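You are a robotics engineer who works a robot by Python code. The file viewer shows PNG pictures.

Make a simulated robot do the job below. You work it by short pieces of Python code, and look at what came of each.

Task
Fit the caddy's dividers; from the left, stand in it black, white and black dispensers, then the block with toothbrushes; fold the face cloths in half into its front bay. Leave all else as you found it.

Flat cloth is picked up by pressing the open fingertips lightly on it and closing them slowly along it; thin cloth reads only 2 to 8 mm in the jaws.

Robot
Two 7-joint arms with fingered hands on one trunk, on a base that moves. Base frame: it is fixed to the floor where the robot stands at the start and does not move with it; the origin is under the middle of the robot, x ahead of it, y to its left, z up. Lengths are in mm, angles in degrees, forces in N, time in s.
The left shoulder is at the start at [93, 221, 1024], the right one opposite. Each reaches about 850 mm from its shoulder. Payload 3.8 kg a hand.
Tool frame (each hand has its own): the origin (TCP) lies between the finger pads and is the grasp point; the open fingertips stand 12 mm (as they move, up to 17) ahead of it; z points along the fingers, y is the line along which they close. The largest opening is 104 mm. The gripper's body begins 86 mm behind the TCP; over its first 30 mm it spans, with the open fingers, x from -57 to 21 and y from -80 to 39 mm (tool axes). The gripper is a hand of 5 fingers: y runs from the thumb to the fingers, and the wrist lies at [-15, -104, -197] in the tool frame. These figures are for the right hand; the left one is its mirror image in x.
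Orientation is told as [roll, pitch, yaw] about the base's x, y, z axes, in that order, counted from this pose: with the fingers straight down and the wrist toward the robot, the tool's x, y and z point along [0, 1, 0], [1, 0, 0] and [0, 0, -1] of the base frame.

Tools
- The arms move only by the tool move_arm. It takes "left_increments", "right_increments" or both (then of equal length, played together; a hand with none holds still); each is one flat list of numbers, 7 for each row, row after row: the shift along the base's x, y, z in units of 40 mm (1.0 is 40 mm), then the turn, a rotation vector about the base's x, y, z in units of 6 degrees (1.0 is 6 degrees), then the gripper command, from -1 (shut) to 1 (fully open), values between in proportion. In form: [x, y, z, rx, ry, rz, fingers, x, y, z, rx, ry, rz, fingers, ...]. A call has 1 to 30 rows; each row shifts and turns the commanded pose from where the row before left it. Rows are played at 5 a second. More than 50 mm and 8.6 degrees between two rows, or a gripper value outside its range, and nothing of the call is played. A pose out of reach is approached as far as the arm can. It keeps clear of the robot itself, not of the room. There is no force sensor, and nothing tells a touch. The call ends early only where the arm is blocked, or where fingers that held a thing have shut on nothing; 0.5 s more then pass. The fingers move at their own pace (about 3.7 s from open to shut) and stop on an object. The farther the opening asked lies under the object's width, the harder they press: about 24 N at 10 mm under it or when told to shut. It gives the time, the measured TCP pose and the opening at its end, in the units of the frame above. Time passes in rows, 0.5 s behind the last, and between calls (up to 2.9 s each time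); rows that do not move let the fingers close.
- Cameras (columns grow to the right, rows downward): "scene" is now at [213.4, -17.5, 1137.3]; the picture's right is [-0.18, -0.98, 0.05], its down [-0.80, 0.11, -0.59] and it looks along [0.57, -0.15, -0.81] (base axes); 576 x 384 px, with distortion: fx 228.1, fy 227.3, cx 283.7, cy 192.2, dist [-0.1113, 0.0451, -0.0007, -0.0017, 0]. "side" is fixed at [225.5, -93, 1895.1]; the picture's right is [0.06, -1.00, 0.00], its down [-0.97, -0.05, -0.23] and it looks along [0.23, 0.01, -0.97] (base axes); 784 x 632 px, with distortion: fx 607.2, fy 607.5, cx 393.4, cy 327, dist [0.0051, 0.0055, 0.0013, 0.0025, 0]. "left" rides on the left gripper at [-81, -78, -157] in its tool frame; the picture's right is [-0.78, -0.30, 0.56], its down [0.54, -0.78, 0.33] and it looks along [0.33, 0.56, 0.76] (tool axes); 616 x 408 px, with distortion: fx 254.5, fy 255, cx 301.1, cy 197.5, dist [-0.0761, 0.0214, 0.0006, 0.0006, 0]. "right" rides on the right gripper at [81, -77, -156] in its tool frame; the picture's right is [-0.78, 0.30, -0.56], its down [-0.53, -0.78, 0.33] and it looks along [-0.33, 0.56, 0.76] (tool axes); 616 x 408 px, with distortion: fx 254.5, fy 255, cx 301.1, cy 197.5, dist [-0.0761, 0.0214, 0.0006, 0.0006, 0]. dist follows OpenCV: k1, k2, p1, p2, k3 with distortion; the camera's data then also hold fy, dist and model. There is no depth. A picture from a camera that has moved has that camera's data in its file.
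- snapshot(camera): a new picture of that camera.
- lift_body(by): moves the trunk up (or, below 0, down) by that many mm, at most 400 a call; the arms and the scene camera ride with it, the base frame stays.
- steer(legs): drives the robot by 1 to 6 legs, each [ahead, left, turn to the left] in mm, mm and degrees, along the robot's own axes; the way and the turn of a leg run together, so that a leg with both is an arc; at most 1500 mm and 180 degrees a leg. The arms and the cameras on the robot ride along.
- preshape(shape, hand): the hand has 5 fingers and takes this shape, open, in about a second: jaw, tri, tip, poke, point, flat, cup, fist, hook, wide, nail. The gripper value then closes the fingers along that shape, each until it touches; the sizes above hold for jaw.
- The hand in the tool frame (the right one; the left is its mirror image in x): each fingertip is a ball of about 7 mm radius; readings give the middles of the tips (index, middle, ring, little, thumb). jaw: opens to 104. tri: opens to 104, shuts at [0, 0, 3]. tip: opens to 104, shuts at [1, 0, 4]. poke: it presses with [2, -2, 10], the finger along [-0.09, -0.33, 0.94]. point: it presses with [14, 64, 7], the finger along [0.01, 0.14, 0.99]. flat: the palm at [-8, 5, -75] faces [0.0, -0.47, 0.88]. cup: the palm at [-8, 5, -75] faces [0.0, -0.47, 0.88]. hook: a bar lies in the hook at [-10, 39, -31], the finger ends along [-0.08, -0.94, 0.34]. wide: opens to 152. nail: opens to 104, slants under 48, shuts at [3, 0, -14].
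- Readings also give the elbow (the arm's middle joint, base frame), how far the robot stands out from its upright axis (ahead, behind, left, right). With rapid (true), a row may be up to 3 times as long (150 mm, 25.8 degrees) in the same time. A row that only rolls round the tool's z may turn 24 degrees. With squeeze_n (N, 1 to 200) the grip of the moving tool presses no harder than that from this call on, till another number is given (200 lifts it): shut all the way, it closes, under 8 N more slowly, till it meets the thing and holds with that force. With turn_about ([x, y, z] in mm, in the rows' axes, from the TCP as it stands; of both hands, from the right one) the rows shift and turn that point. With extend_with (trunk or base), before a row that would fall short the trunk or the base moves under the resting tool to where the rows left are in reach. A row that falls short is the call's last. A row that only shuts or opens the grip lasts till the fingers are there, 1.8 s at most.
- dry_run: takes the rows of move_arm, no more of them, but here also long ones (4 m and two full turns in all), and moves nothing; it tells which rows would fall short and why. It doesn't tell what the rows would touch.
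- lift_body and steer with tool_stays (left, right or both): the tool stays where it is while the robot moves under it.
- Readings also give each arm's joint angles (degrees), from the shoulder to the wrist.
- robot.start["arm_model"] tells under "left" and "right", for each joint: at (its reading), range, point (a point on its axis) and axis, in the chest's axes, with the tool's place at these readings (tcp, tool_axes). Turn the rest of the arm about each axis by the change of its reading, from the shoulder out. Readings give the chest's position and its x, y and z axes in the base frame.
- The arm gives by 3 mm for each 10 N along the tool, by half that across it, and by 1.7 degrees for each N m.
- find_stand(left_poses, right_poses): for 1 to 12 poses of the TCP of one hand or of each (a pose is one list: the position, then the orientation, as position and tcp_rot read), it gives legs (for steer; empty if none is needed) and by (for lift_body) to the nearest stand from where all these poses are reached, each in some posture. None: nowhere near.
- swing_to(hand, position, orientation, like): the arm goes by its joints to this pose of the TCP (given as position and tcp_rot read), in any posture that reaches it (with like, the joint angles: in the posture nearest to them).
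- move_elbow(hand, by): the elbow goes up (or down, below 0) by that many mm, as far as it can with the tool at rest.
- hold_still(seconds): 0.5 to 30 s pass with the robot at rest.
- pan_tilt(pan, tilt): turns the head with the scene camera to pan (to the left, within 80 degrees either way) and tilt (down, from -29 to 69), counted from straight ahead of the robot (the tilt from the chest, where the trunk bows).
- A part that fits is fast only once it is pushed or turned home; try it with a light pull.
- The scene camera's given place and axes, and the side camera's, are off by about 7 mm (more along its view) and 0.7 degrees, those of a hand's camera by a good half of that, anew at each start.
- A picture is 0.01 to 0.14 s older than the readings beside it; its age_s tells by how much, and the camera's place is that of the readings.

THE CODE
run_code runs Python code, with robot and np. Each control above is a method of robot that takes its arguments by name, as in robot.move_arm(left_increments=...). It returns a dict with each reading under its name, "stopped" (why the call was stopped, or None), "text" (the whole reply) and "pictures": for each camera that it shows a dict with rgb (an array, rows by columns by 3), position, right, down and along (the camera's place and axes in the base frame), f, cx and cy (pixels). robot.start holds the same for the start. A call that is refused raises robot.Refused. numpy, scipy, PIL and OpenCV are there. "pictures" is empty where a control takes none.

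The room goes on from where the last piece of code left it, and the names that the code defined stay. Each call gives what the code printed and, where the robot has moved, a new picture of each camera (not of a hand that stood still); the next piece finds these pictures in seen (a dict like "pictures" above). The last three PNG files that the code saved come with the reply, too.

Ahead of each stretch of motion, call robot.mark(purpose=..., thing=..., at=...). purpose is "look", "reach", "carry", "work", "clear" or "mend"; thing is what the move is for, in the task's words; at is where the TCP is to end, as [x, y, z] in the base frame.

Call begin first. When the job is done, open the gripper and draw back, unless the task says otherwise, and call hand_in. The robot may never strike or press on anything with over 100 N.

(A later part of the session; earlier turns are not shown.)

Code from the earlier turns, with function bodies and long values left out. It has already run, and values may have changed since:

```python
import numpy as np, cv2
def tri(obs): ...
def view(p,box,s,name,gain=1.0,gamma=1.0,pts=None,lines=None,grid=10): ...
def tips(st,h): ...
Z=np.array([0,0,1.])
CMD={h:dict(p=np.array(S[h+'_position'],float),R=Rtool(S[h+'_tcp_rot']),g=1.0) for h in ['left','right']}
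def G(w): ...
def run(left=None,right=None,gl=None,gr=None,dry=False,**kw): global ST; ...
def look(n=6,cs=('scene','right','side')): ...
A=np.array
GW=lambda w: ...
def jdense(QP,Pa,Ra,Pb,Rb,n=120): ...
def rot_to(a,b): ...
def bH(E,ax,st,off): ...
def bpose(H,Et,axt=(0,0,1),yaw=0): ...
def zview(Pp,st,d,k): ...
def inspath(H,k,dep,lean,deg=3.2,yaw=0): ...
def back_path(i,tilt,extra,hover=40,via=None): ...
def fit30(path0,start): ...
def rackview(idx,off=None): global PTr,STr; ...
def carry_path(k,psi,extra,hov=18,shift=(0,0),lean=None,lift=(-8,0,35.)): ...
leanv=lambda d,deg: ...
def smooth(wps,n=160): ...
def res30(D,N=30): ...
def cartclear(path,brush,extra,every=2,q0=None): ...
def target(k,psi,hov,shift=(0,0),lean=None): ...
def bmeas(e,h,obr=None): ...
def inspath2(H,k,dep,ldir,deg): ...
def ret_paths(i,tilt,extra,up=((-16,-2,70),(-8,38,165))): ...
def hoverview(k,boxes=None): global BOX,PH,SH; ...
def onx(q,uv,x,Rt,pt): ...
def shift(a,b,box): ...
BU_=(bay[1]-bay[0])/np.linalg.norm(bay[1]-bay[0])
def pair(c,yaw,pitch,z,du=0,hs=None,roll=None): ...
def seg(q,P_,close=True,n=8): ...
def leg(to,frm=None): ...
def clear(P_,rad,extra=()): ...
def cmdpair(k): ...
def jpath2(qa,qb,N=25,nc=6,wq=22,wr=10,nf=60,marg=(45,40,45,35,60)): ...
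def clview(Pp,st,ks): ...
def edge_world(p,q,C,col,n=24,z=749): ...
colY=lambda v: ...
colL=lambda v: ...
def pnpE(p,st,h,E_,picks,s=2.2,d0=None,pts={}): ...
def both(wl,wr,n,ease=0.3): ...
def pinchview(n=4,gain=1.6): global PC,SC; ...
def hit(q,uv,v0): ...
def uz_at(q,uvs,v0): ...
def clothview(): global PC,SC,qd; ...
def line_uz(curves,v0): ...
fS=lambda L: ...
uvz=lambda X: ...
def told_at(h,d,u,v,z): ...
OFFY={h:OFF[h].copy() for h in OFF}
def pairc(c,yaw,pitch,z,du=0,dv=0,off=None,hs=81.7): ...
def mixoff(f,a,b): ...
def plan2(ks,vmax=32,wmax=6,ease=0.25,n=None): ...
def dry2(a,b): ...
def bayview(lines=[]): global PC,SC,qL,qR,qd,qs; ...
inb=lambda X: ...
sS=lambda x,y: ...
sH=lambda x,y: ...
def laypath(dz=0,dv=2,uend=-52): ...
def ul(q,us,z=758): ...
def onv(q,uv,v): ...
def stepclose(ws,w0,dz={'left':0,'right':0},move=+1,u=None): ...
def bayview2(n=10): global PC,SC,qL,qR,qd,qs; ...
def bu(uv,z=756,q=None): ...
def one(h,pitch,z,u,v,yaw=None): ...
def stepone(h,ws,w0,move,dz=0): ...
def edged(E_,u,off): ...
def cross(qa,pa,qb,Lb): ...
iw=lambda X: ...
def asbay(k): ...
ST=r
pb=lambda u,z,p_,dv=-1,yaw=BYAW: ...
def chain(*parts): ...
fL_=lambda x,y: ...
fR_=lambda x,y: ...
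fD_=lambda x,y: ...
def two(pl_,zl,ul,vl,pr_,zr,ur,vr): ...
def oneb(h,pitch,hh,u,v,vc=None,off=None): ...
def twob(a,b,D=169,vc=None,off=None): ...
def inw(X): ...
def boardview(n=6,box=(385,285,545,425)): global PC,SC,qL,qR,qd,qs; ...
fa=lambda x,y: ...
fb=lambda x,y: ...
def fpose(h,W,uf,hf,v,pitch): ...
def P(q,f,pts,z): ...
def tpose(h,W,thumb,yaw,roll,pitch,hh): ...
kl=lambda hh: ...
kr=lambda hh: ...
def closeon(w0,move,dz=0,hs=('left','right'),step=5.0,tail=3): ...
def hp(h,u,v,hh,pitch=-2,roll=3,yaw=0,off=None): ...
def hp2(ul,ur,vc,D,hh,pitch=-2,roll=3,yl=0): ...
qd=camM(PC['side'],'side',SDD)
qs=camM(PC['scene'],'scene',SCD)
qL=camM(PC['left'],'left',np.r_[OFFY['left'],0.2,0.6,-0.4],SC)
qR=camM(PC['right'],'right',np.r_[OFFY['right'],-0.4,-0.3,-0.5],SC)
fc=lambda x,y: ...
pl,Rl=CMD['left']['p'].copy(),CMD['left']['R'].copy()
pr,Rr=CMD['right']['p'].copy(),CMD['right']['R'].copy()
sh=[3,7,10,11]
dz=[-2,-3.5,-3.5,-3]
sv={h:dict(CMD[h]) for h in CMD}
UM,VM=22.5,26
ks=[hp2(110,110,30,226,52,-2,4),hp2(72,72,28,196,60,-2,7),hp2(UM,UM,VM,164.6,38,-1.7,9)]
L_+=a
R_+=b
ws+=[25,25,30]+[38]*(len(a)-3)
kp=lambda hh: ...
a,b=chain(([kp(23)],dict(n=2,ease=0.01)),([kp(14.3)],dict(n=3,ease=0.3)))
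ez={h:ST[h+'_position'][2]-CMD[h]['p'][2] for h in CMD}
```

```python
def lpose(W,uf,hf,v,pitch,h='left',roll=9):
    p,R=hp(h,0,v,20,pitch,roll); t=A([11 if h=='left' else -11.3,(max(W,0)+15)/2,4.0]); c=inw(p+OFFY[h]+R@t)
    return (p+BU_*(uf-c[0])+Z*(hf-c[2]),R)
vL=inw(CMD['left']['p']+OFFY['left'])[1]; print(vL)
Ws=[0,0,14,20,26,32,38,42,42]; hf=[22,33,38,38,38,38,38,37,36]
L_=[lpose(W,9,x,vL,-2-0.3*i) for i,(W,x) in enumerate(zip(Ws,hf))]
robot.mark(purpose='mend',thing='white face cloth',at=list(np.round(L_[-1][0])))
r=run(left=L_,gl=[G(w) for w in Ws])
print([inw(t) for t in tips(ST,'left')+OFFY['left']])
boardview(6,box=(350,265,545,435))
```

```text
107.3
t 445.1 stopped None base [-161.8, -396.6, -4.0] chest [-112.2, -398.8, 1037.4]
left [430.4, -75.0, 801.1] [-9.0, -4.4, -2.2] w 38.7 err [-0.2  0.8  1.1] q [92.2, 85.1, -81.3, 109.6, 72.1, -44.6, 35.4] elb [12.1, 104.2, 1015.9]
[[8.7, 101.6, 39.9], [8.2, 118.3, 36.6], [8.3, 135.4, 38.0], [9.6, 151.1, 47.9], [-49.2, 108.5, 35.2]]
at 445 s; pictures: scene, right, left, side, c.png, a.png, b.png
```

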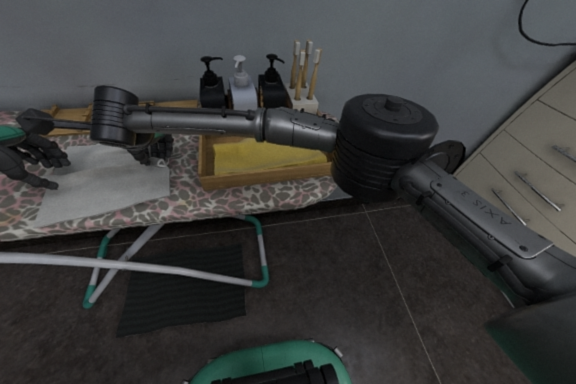

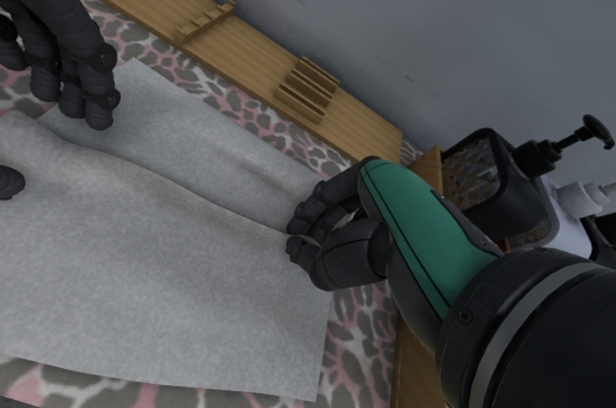

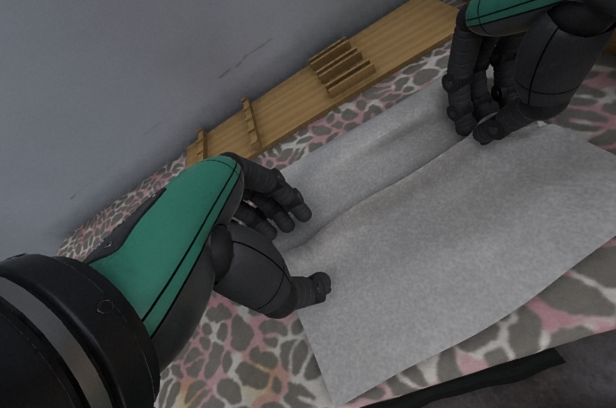

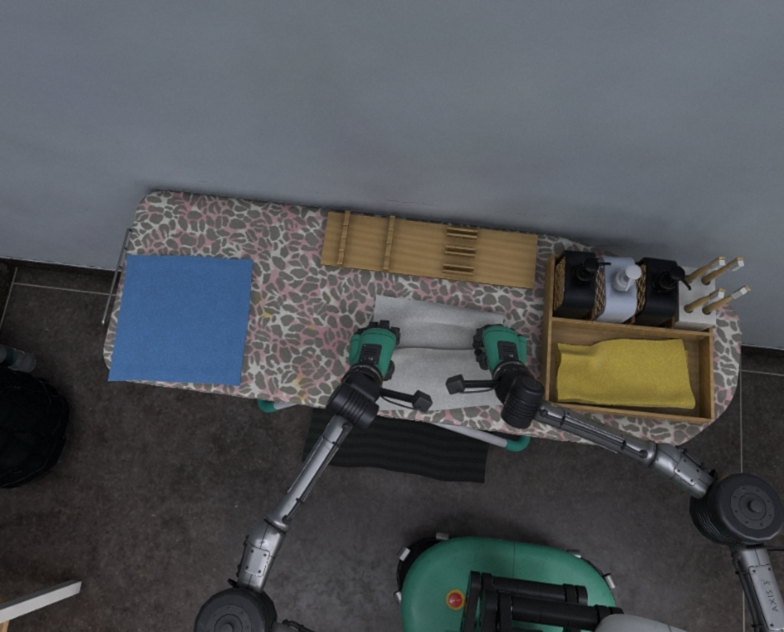

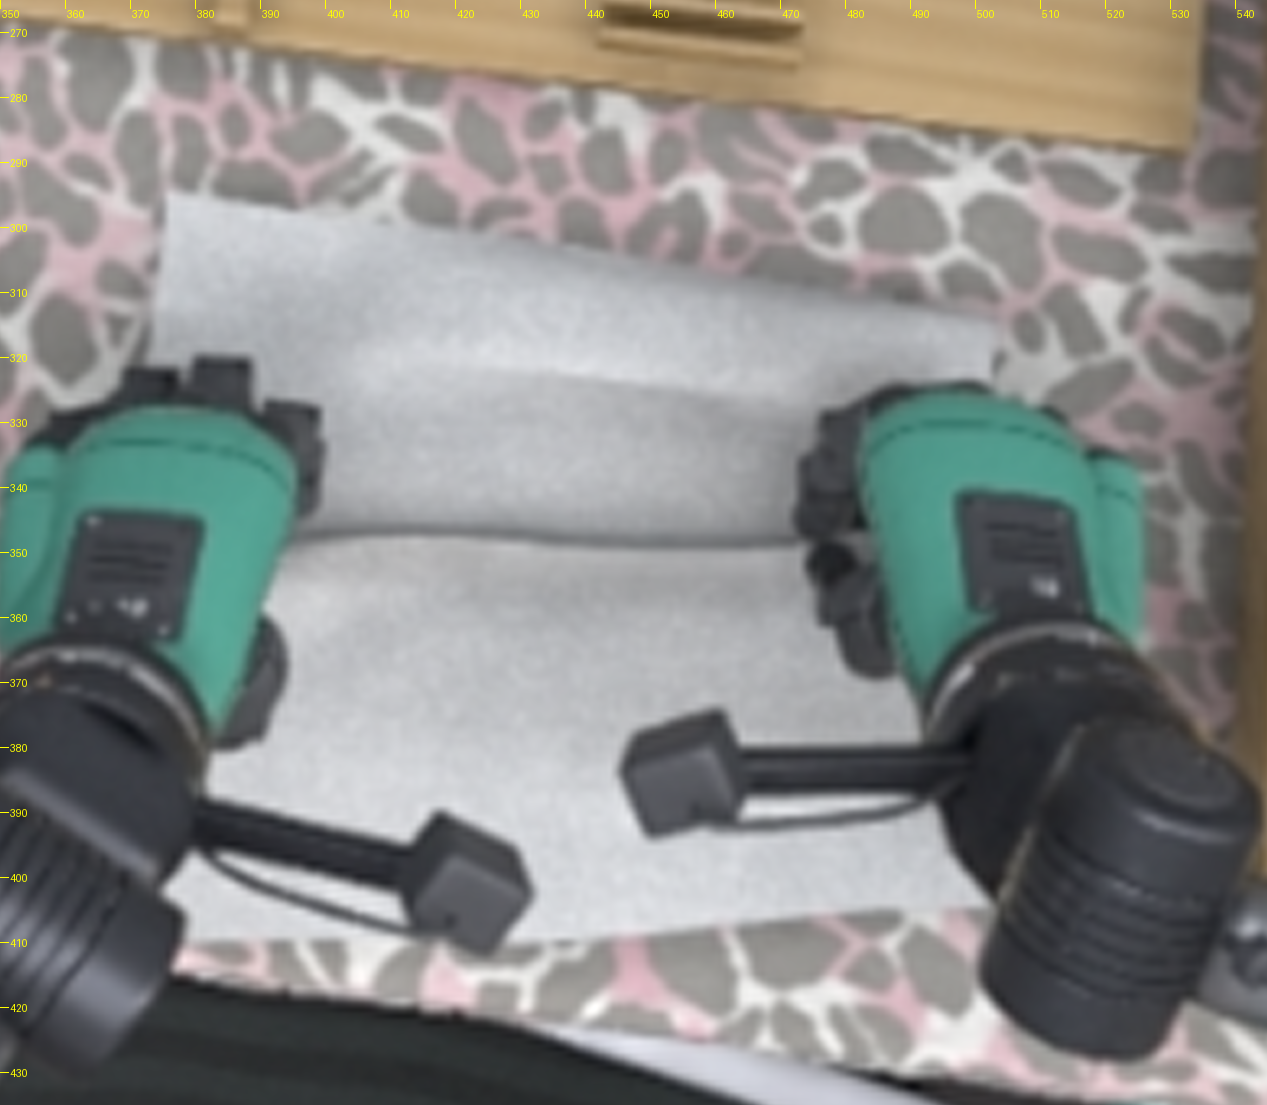

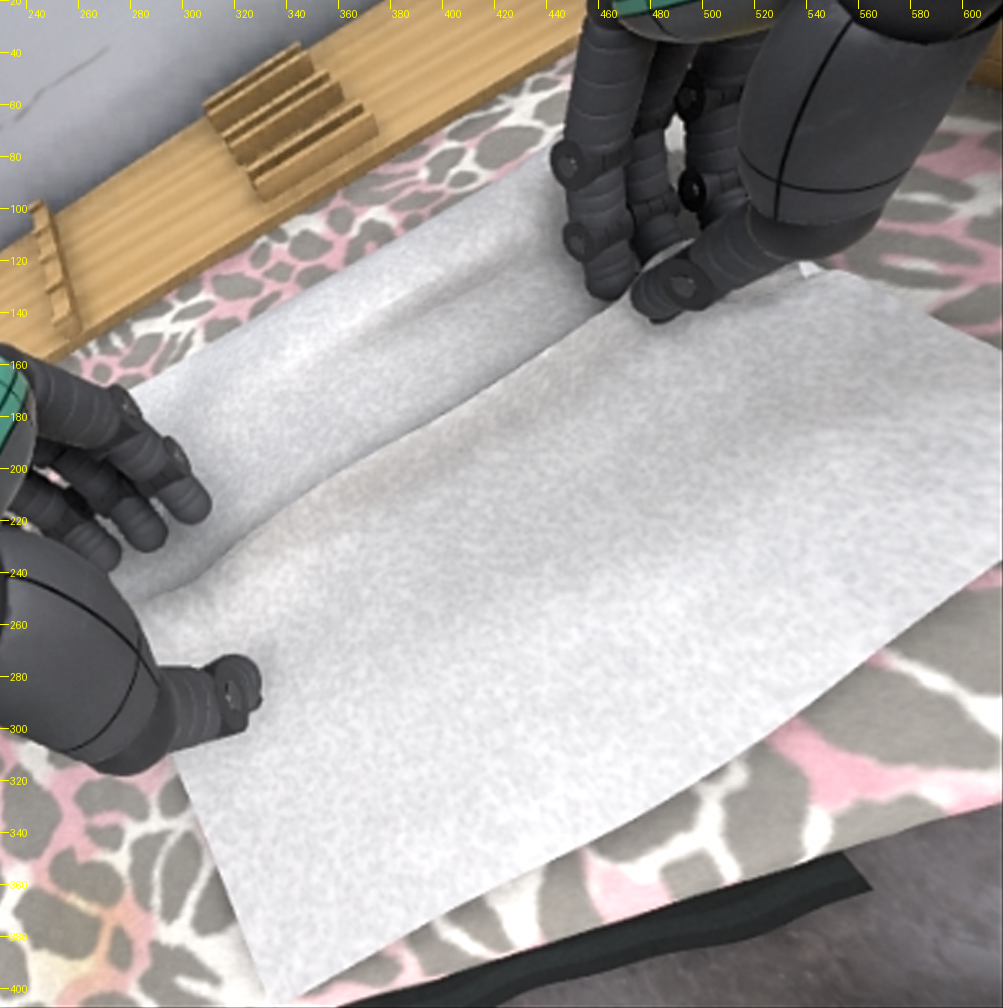

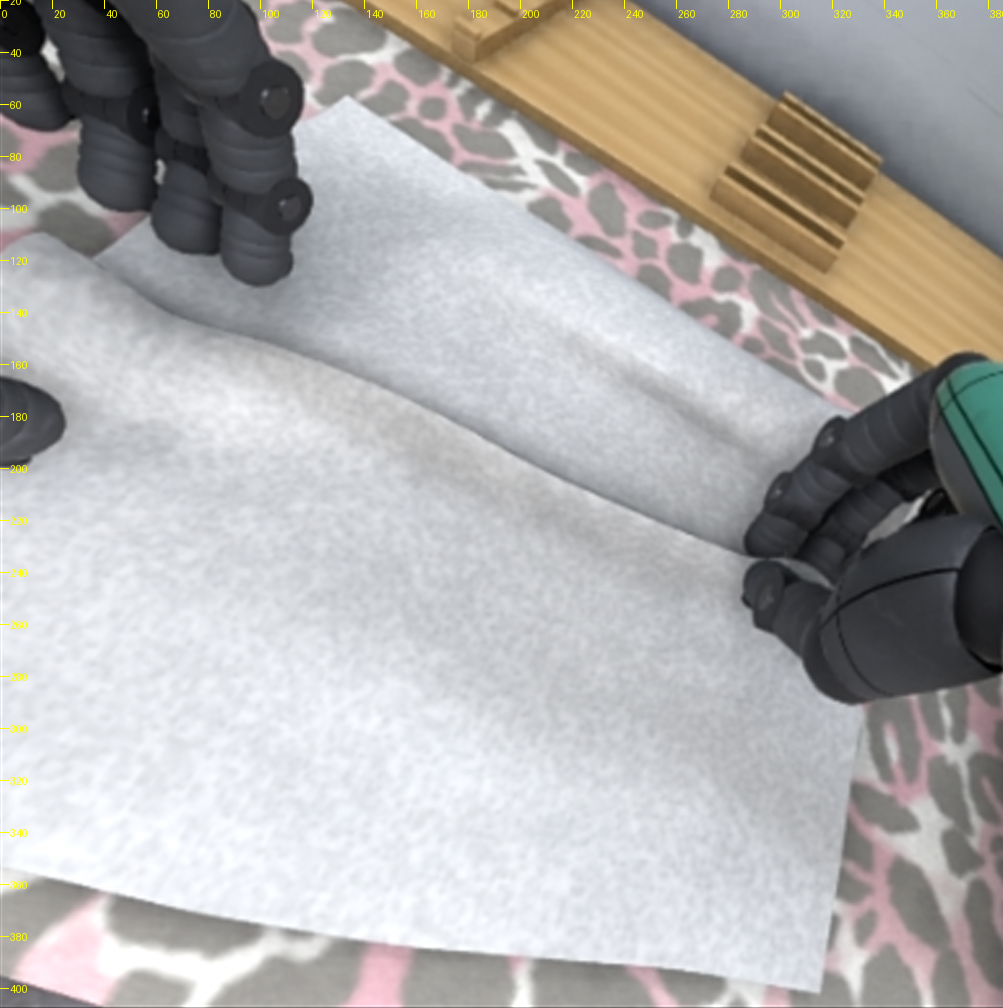

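```python
print('rear',P(qd,fc,[(168,193),(290,208),(400,222),(560,243),(700,268),(850,297),(997,325)],749))
print('rear R cam',P(qR,fb,[(348,96),(470,175),(600,253)],749))
print('front',P(qd,fc,[(190,939),(300,939),(560,937),(700,925),(870,908),(980,905)],749))
print('front L',P(qL,fa,[(275,1007),(400,935),(560,855),(720,765),(1000,560)],749),'R',P(qR,fb,[(0,868),(200,915),(400,945),(620,965),(820,992)],749))
print('left side',P(qL,fa,[(175,755),(225,880),(268,995)],749),P(qR,fb,[(300,125),(150,220),(97,258)],749))
for z in (757,767,777):
    print(z,'ridge side',P(qd,fc,[(310,543),(420,536),(600,545),(780,546)],z),'\n   L',P(qL,fa,[(140,600),(190,582),(330,478),(480,390)],z),'\n   R',P(qR,fb,[(42,233),(110,275),(175,316),(290,348),(450,415),(600,495)],z))
```

```text
rear [[104.0, 150.5], [103.0, 113.3], [102.0, 79.9], [100.3, 31.3], [96.8, -11.1], [92.3, -56.5], [88.2, -100.8]]
rear R cam [[103.1, 151.0], [100.8, 101.0], [101.1, 47.4]]
front [[-118.2, 120.0], [-115.0, 88.4], [-106.8, 13.7], [-99.2, -26.2], [-89.3, -74.7], [-85.2, -106.2]]
front L [[-121.3, 134.1], [-115.5, 96.5], [-111.6, 52.8], [-106.8, 10.9], [-90.7, -64.5]] R [[-113.7, 63.0], [-111.3, 29.6], [-105.0, -7.5], [-94.8, -54.8], [-86.1, -108.6]]
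left side [[-52.1, 143.0], [-89.9, 138.0], [-118.4, 135.0]] [[79.4, 150.9], [19.8, 150.1], [1.9, 148.8]]
757 ridge side [[-0.4, 96.9], [5.0, 65.0], [7.6, 12.2], [12.7, -40.3]] 
   L [[-1.1, 137.3], [-3.8, 117.7], [6.6, 59.9], [9.0, 4.7]] 
   R [[-2.9, 155.0], [-4.3, 137.0], [-5.8, 118.8], [1.9, 93.1], [7.4, 49.4], [7.9, 2.1]]
767 ridge side [[-2.4, 96.8], [2.9, 65.1], [5.6, 12.8], [10.6, -39.2]] 
   L [[-6.7, 132.9], [-9.3, 114.3], [0.5, 59.5], [2.8, 7.2]] 
   R [[-7.5, 146.3], [-8.9, 129.3], [-10.3, 112.1], [-3.1, 87.9], [2.1, 46.7], [2.6, 2.1]]
777 ridge side [[-4.3, 96.7], [0.9, 65.3], [3.6, 13.4], [8.5, -38.2]] 
   L [[-12.4, 128.4], [-14.8, 110.9], [-5.5, 59.1], [-3.3, 9.6]] 
   R [[-12.2, 137.6], [-13.5, 121.7], [-14.8, 105.5], [-8.0, 82.8], [-3.1, 44.0], [-2.7, 2.1]]
at 445 s; pictures: none, as the robot has not moved
```

```python
Ws=[36,30,24,23,23,23]; hf=[34,30,24,16,11,9.6]; uf=[11,12.5,13,13,13,13]
L_=[lpose(W,u,x,107,-5) for W,x,u in zip(Ws,hf,uf)]
robot.mark(purpose='mend',thing='white face cloth',at=list(np.round(L_[-1][0])))
r=run(left=L_,gl=[G(w) for w in Ws])
print([inw(t) for t in tips(ST,'left')+OFFY['left']])
PC=look(4,('left','right')); 
view(PC['left'],(240,150,440,350),4.5,'a.png',gain=1.7,gamma=0.9,grid=20); view(PC['right'],(0,50,200,250),4.5,'b.png',gain=1.7,gamma=0.9,grid=20)
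```

```text
t 446.7 stopped None base [-161.8, -396.6, -4.0] chest [-112.3, -398.9, 1037.4]
left [444.5, -76.1, 776.9] [-9.1, -4.9, -2.2] w 23.3 err [0.4 0.6 2.8] q [89.7, 82.1, -82.3, 106.1, 69.8, -41.0, 36.2] elb [25.0, 100.2, 1008.9]
[[11.9, 101.2, 14.4], [13.5, 118.0, 12.3], [13.6, 135.1, 13.3], [14.9, 150.4, 22.7], [-22.9, 105.9, 12.7]]
at 447 s; pictures: scene, left, side, a.png, b.png
```

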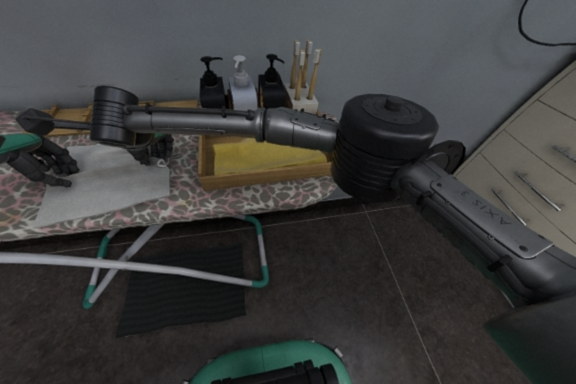

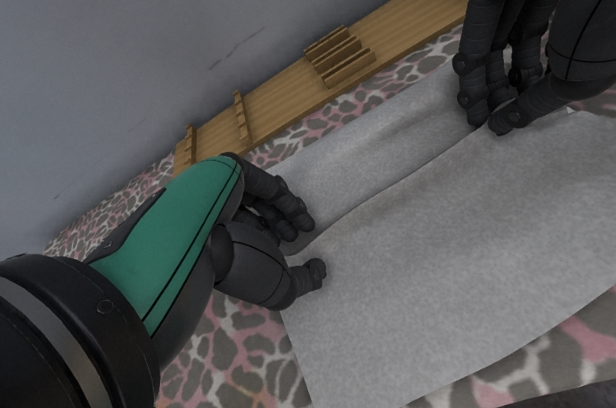

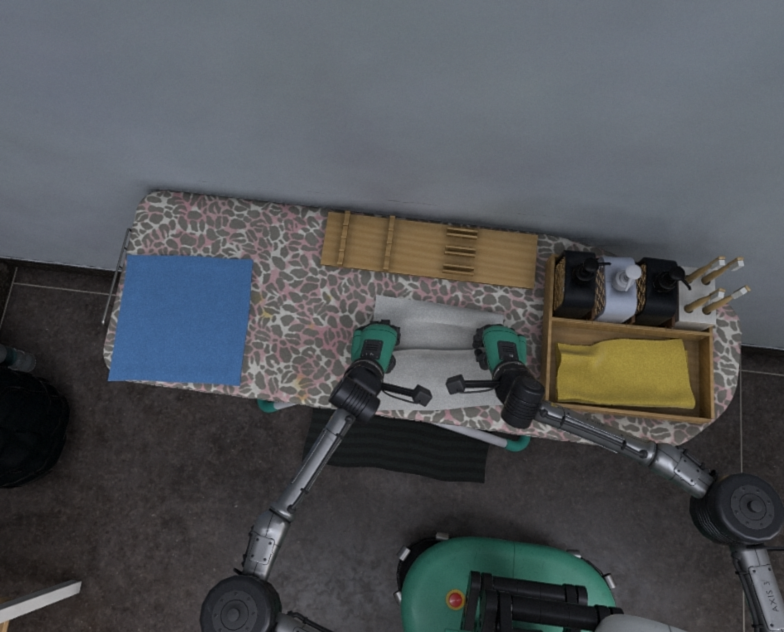

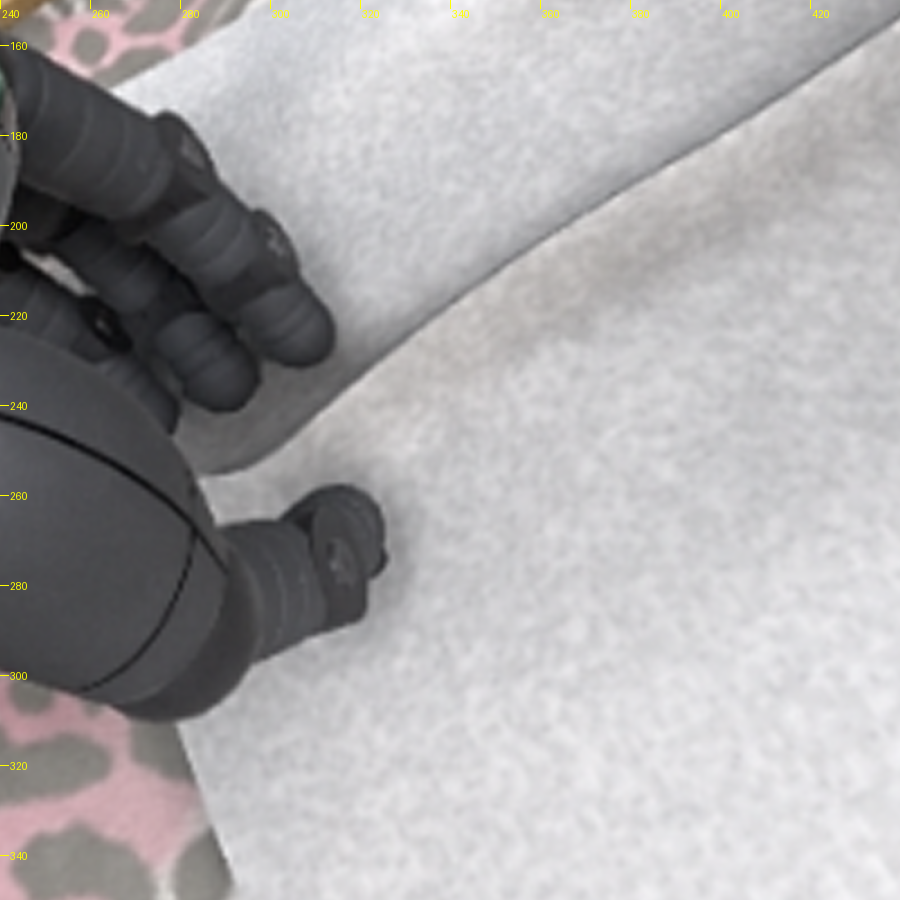

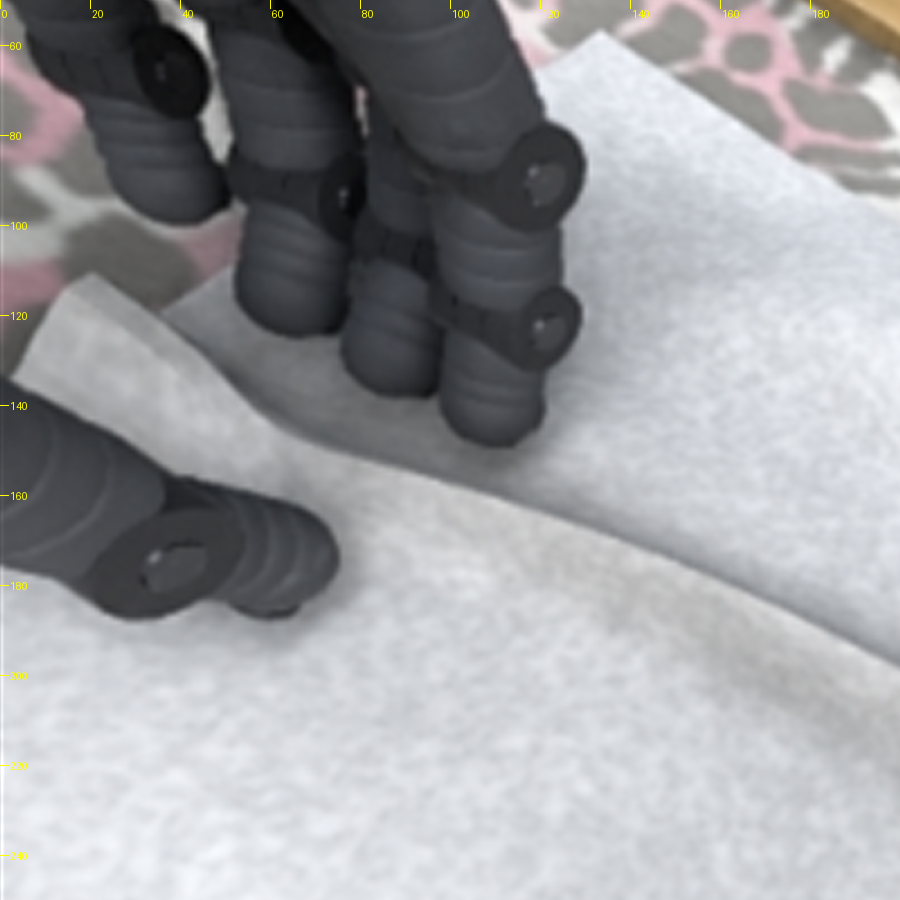

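```python
robot.mark(purpose='mend',thing='white face cloth',at=list(np.round(CMD['left']['p']+BU_*8)))
r=closeon(23,+0.6,-0.4,hs=('left',),step=4.5)
print([inw(t) for t in tips(ST,'left')+OFFY['left']])
boardview(5,box=(350,265,545,435))
view(PC['left'],(240,150,440,350),4.5,'a.png',gain=1.7,gamma=0.9,grid=20); view(PC['right'],(0,50,200,250),4.5,'b.png',gain=1.7,gamma=0.9,grid=20)
```

```text
t 448.6 stopped None base [-161.8, -396.6, -4.0] chest [-112.6, -399.1, 1037.4]
left [450.1, -76.1, 776.9] [-9.0, -5.1, -2.2] w 6.8 err [-0.3  0.8  3.2] q [89.7, 81.1, -82.1, 104.8, 69.9, -41.0, 35.7] elb [29.9, 98.0, 1007.9]
[[9.4, 102.4, 14.2], [9.7, 118.2, 12.0], [7.5, 135.2, 11.6], [6.9, 151.5, 22.6], [-6.0, 105.3, 15.7]]
at 449 s; pictures: scene, left, side, c.png, a.png, b.png
```

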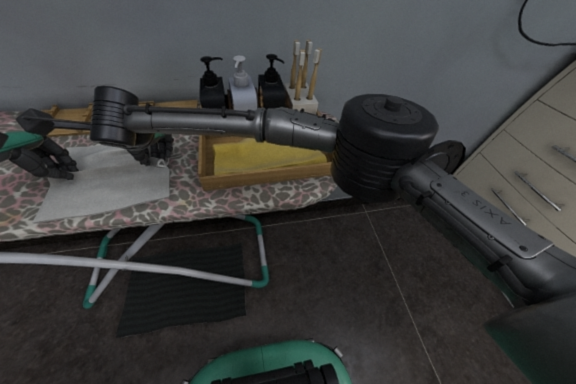

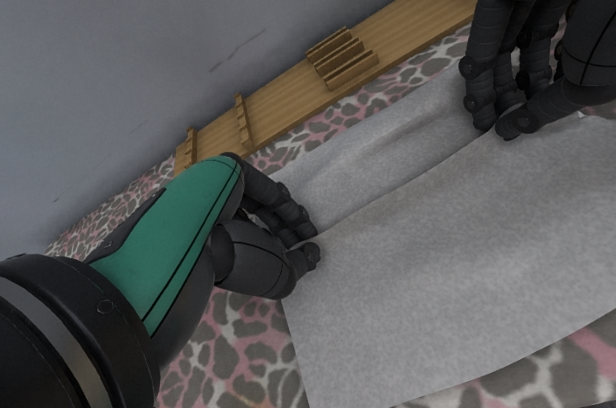

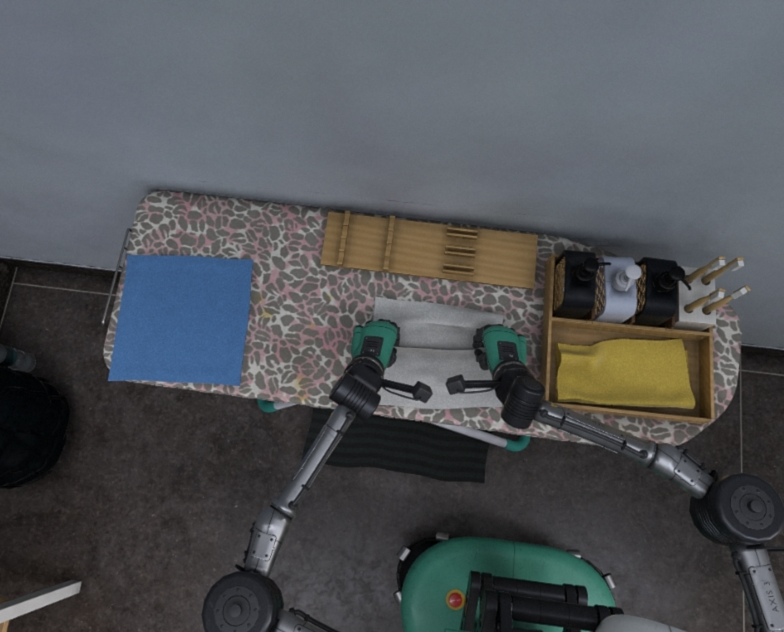

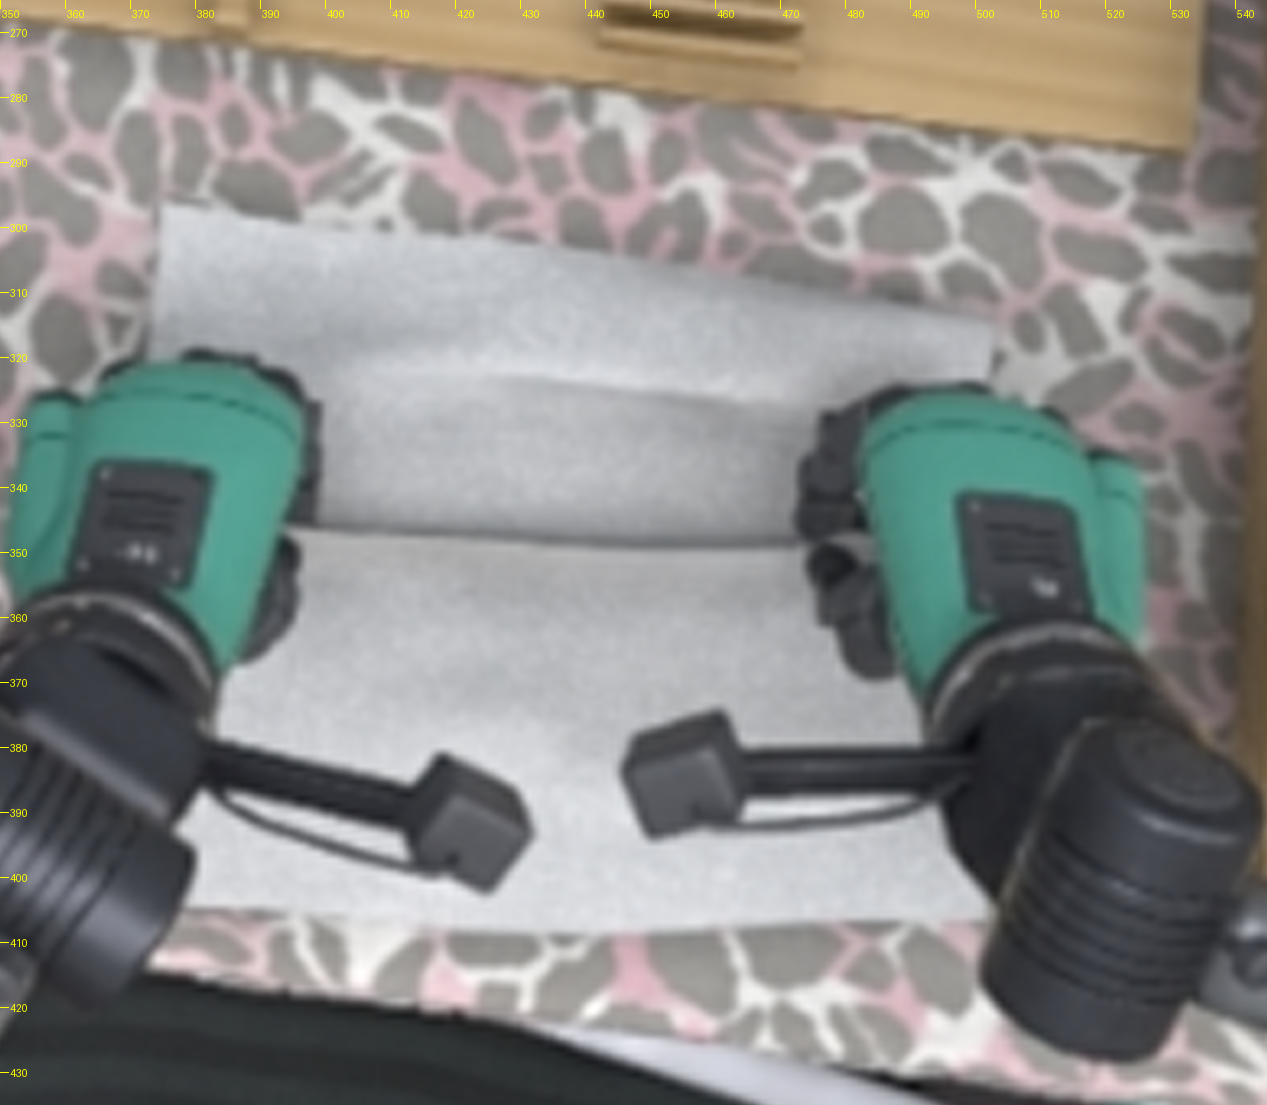

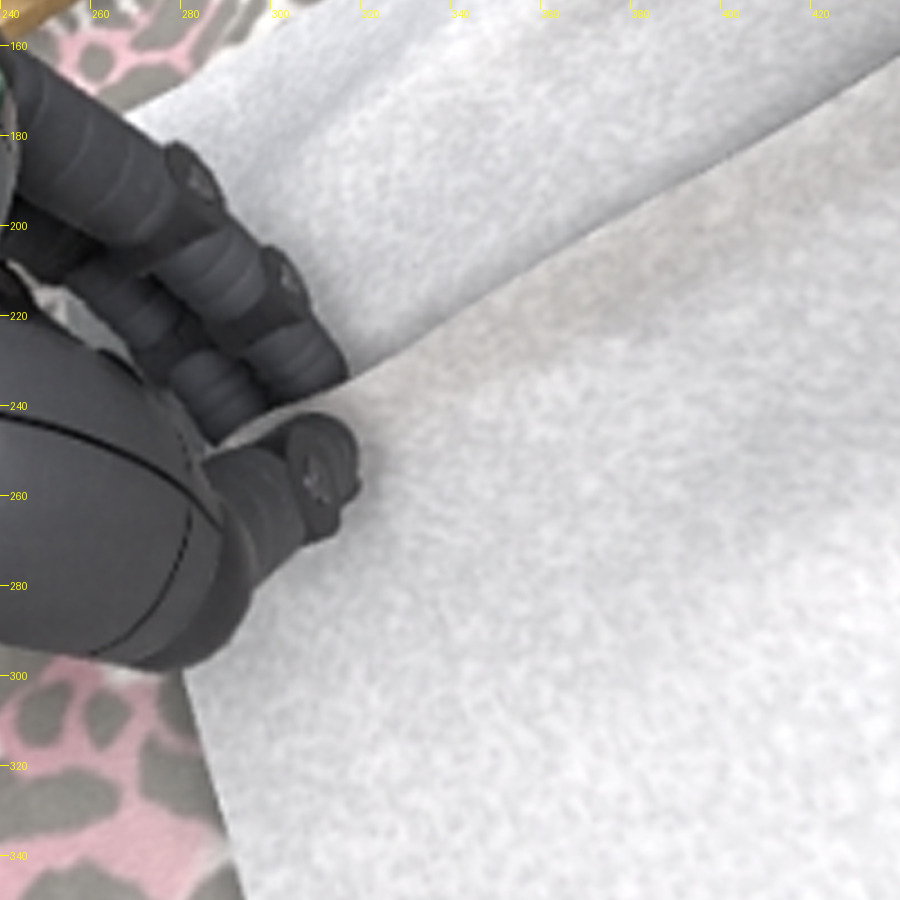

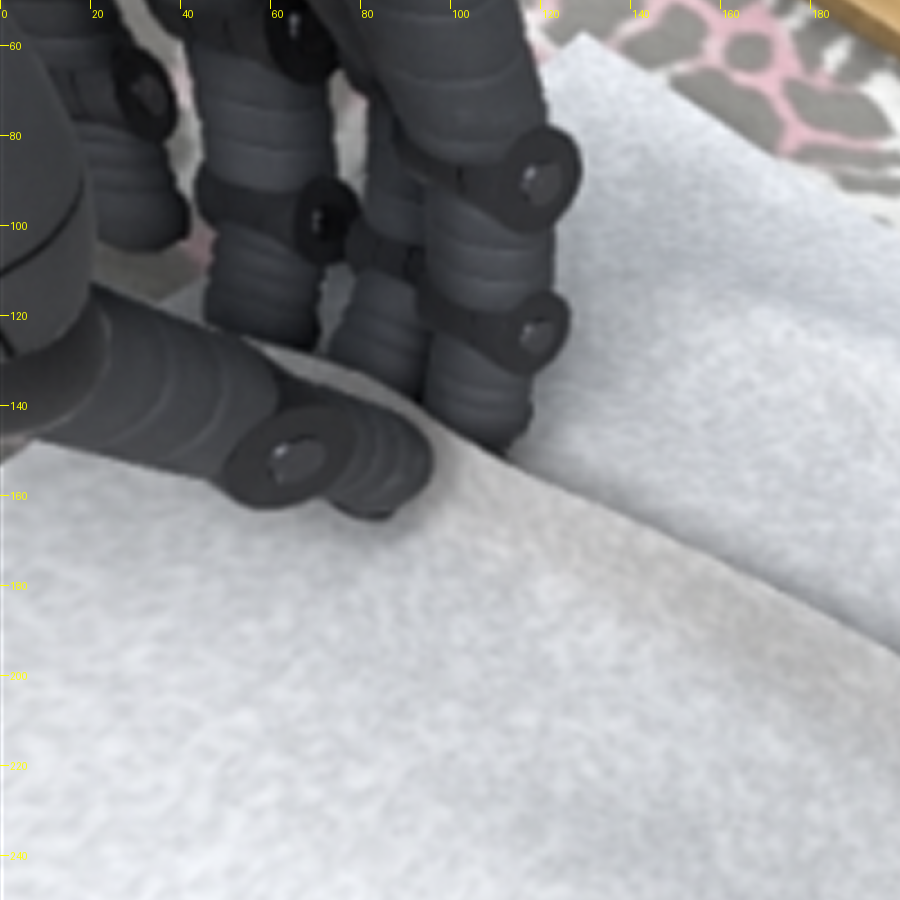

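```python
for h in ('left','right'): print(inw(CMD[h]['p']+OFFY[h]))
ks=[hp2(3,8,25,165,50,-5,9),hp2(6,7,23,165,115,-10,9),hp2(8,8,12,165,182,-15,9)]
L_,R_=plan2(ks,vmax=24); print(len(L_))
robot.mark(purpose='mend',thing='white face cloth',at=list(np.round(R_[-1][0])))
r=run(left=L_,right=R_,gl=[-1]*len(L_),gr=[-1]*len(L_))
_=look(3,('side',))
boardview(3,box=(350,265,545,435))
view(qs,(0,40,200,200),6,'c.png',gain=1.5,gamma=0.8,grid=20)
```

```text
[-0.1, 107.0, 13.2]
[5.6, -57.5, 13.9]
10
t 451.0 stopped None base [-161.8, -396.6, -4.0] chest [-111.6, -399.0, 1036.7]
left [457.8, -88.5, 943.5] [-9.4, -14.7, -2.4] w 3.4 err [-0.1  1.2  1. ] q [106.5, 83.7, -76.5, 110.1, 75.8, -52.8, 34.7] elb [19.0, 102.2, 1032.0]
right [448.4, -250.7, 937.5] [9.1, -15.1, -1.7] w 7.2 err [-0.2  0.8  1.2] q [112.0, -1.1, -83.6, 80.9, 43.9, -79.7, 84.1] elb [204.1, -606.0, 1054.2]
at 452 s; pictures: scene, right, left, side, a.png, b.png, c.png
```

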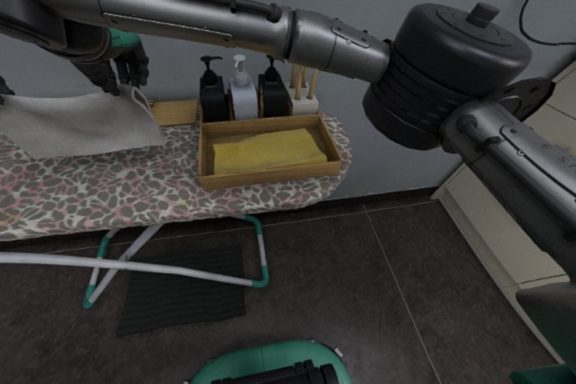

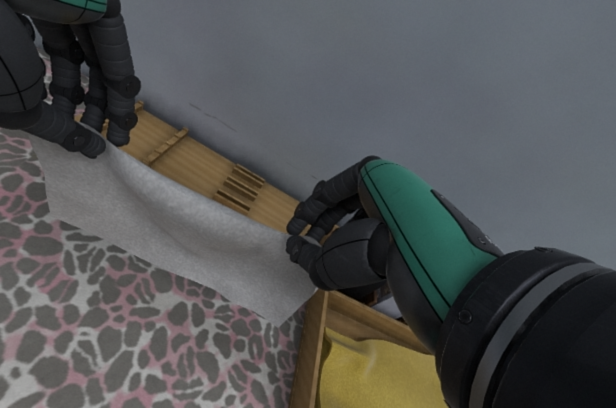

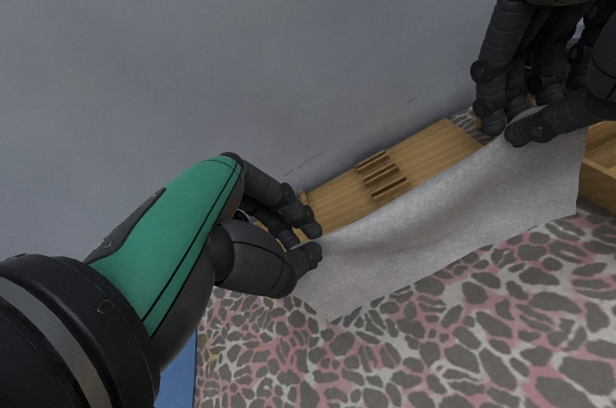

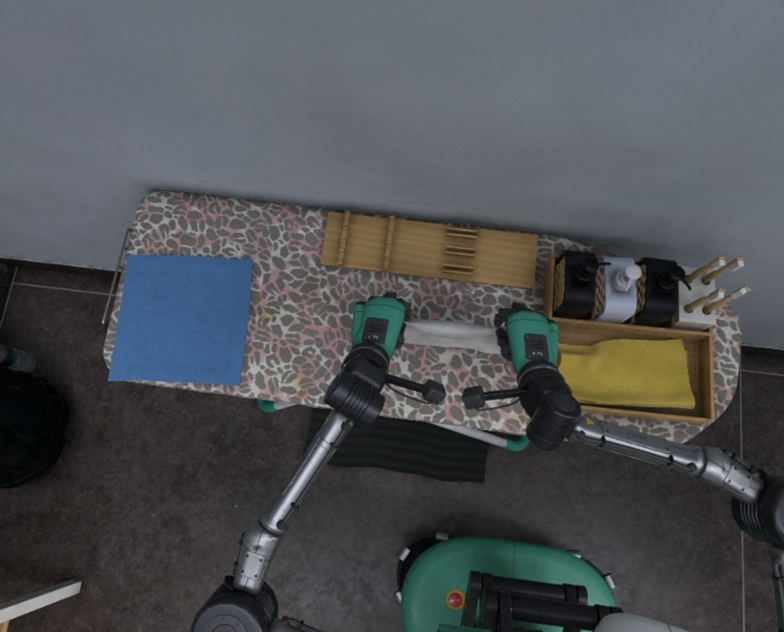

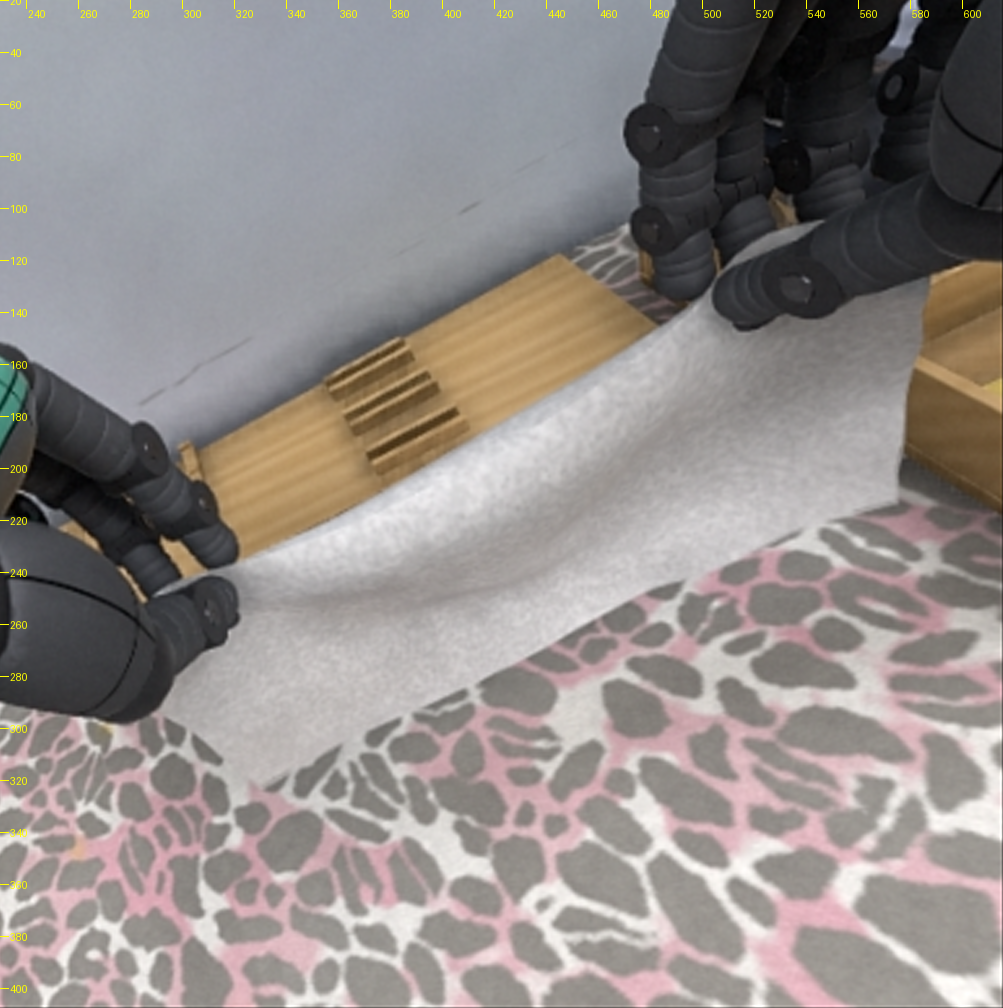

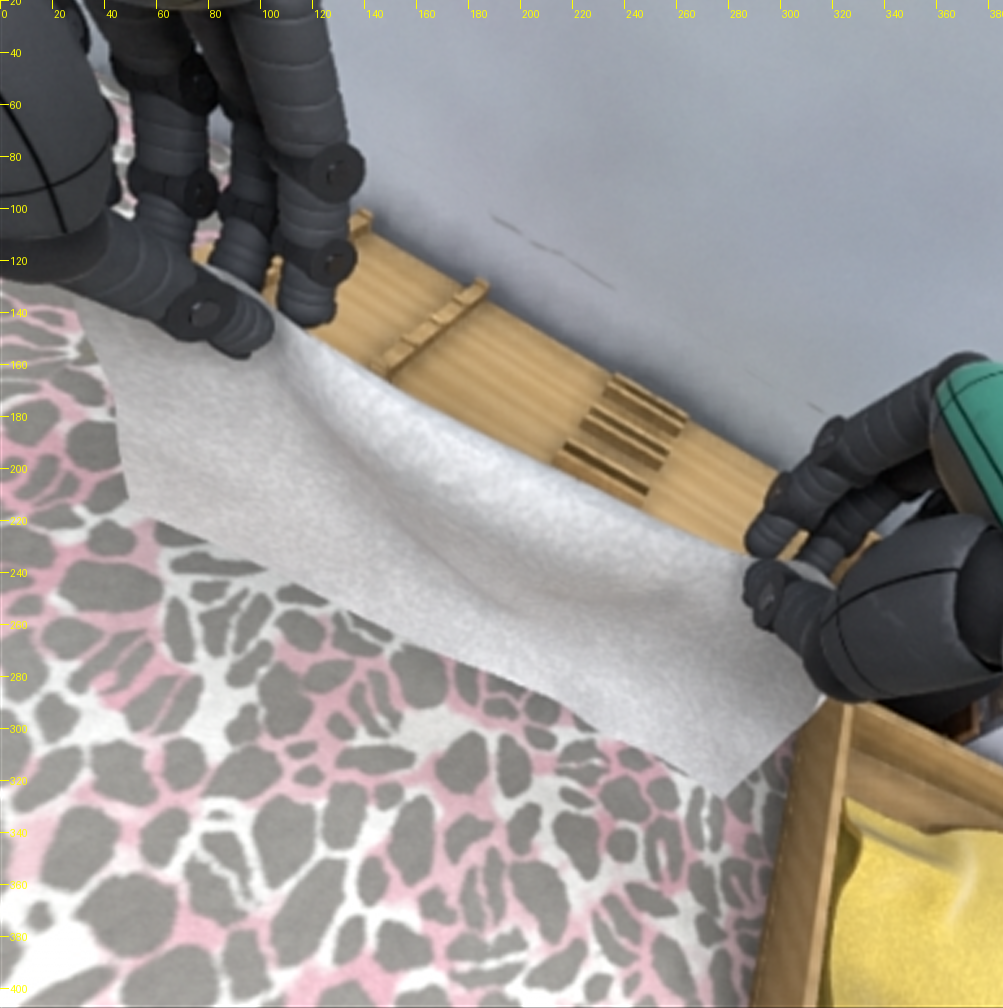

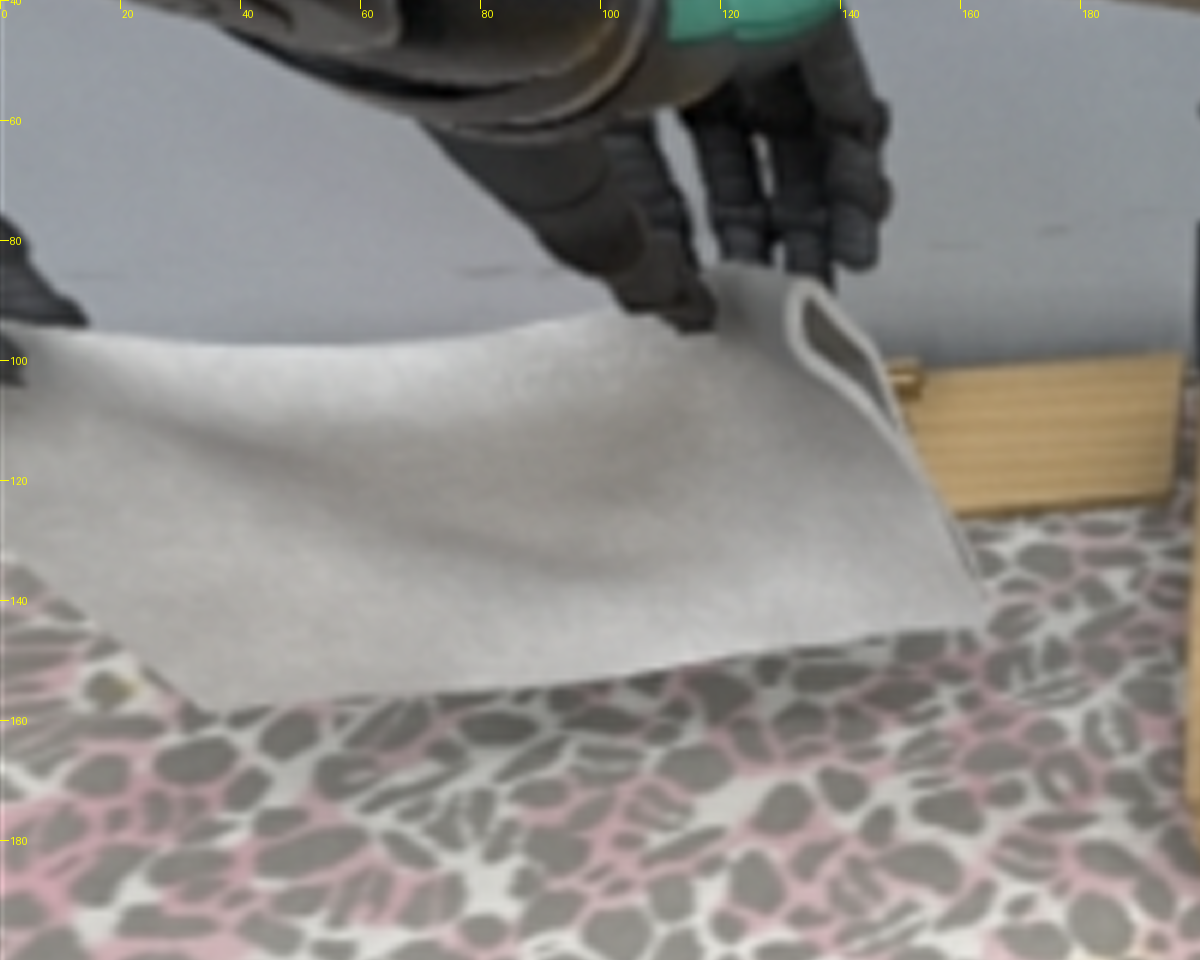

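```python
boardview(12,box=(380,300,545,380))
view(qs,(120,75,180,155),13,'a.png',gain=1.9,gamma=1.0,grid=10)
for nm,ob in {'FL':[(qs,(33.5,158.5)),(qL,fa(250,792)),(qR,fb(131,515))],'FR':[(qs,(164.5,144.5)),(qL,fa(897,500)),(qR,fb(718,797))]}.items():
    X,e=tri([(q,A(u)) for q,u in ob]); print(nm,inw(X),e)
for h in ('left','right'): print(h,inw(A(ST[h+'_position'])+OFFY[h]))
view(qd,(395,305,510,360),10,'b.png',gain=1.3,gamma=0.9,grid=10)
```

```text
FL [-4.9, 133.4, 62.0] [array([0.2, 0.6]), array([ 2.7, -2.7]), array([-4.9, -1.9])]
FR [-8.3, -113.8, 67.8] [array([-0.4,  0.5]), array([-1.8, -0.6]), array([1.2, 0.7])]
left [7.8, 95.7, 183.0]
right [7.8, -69.7, 183.2]
at 452 s; pictures: c.png, a.png, b.png
```

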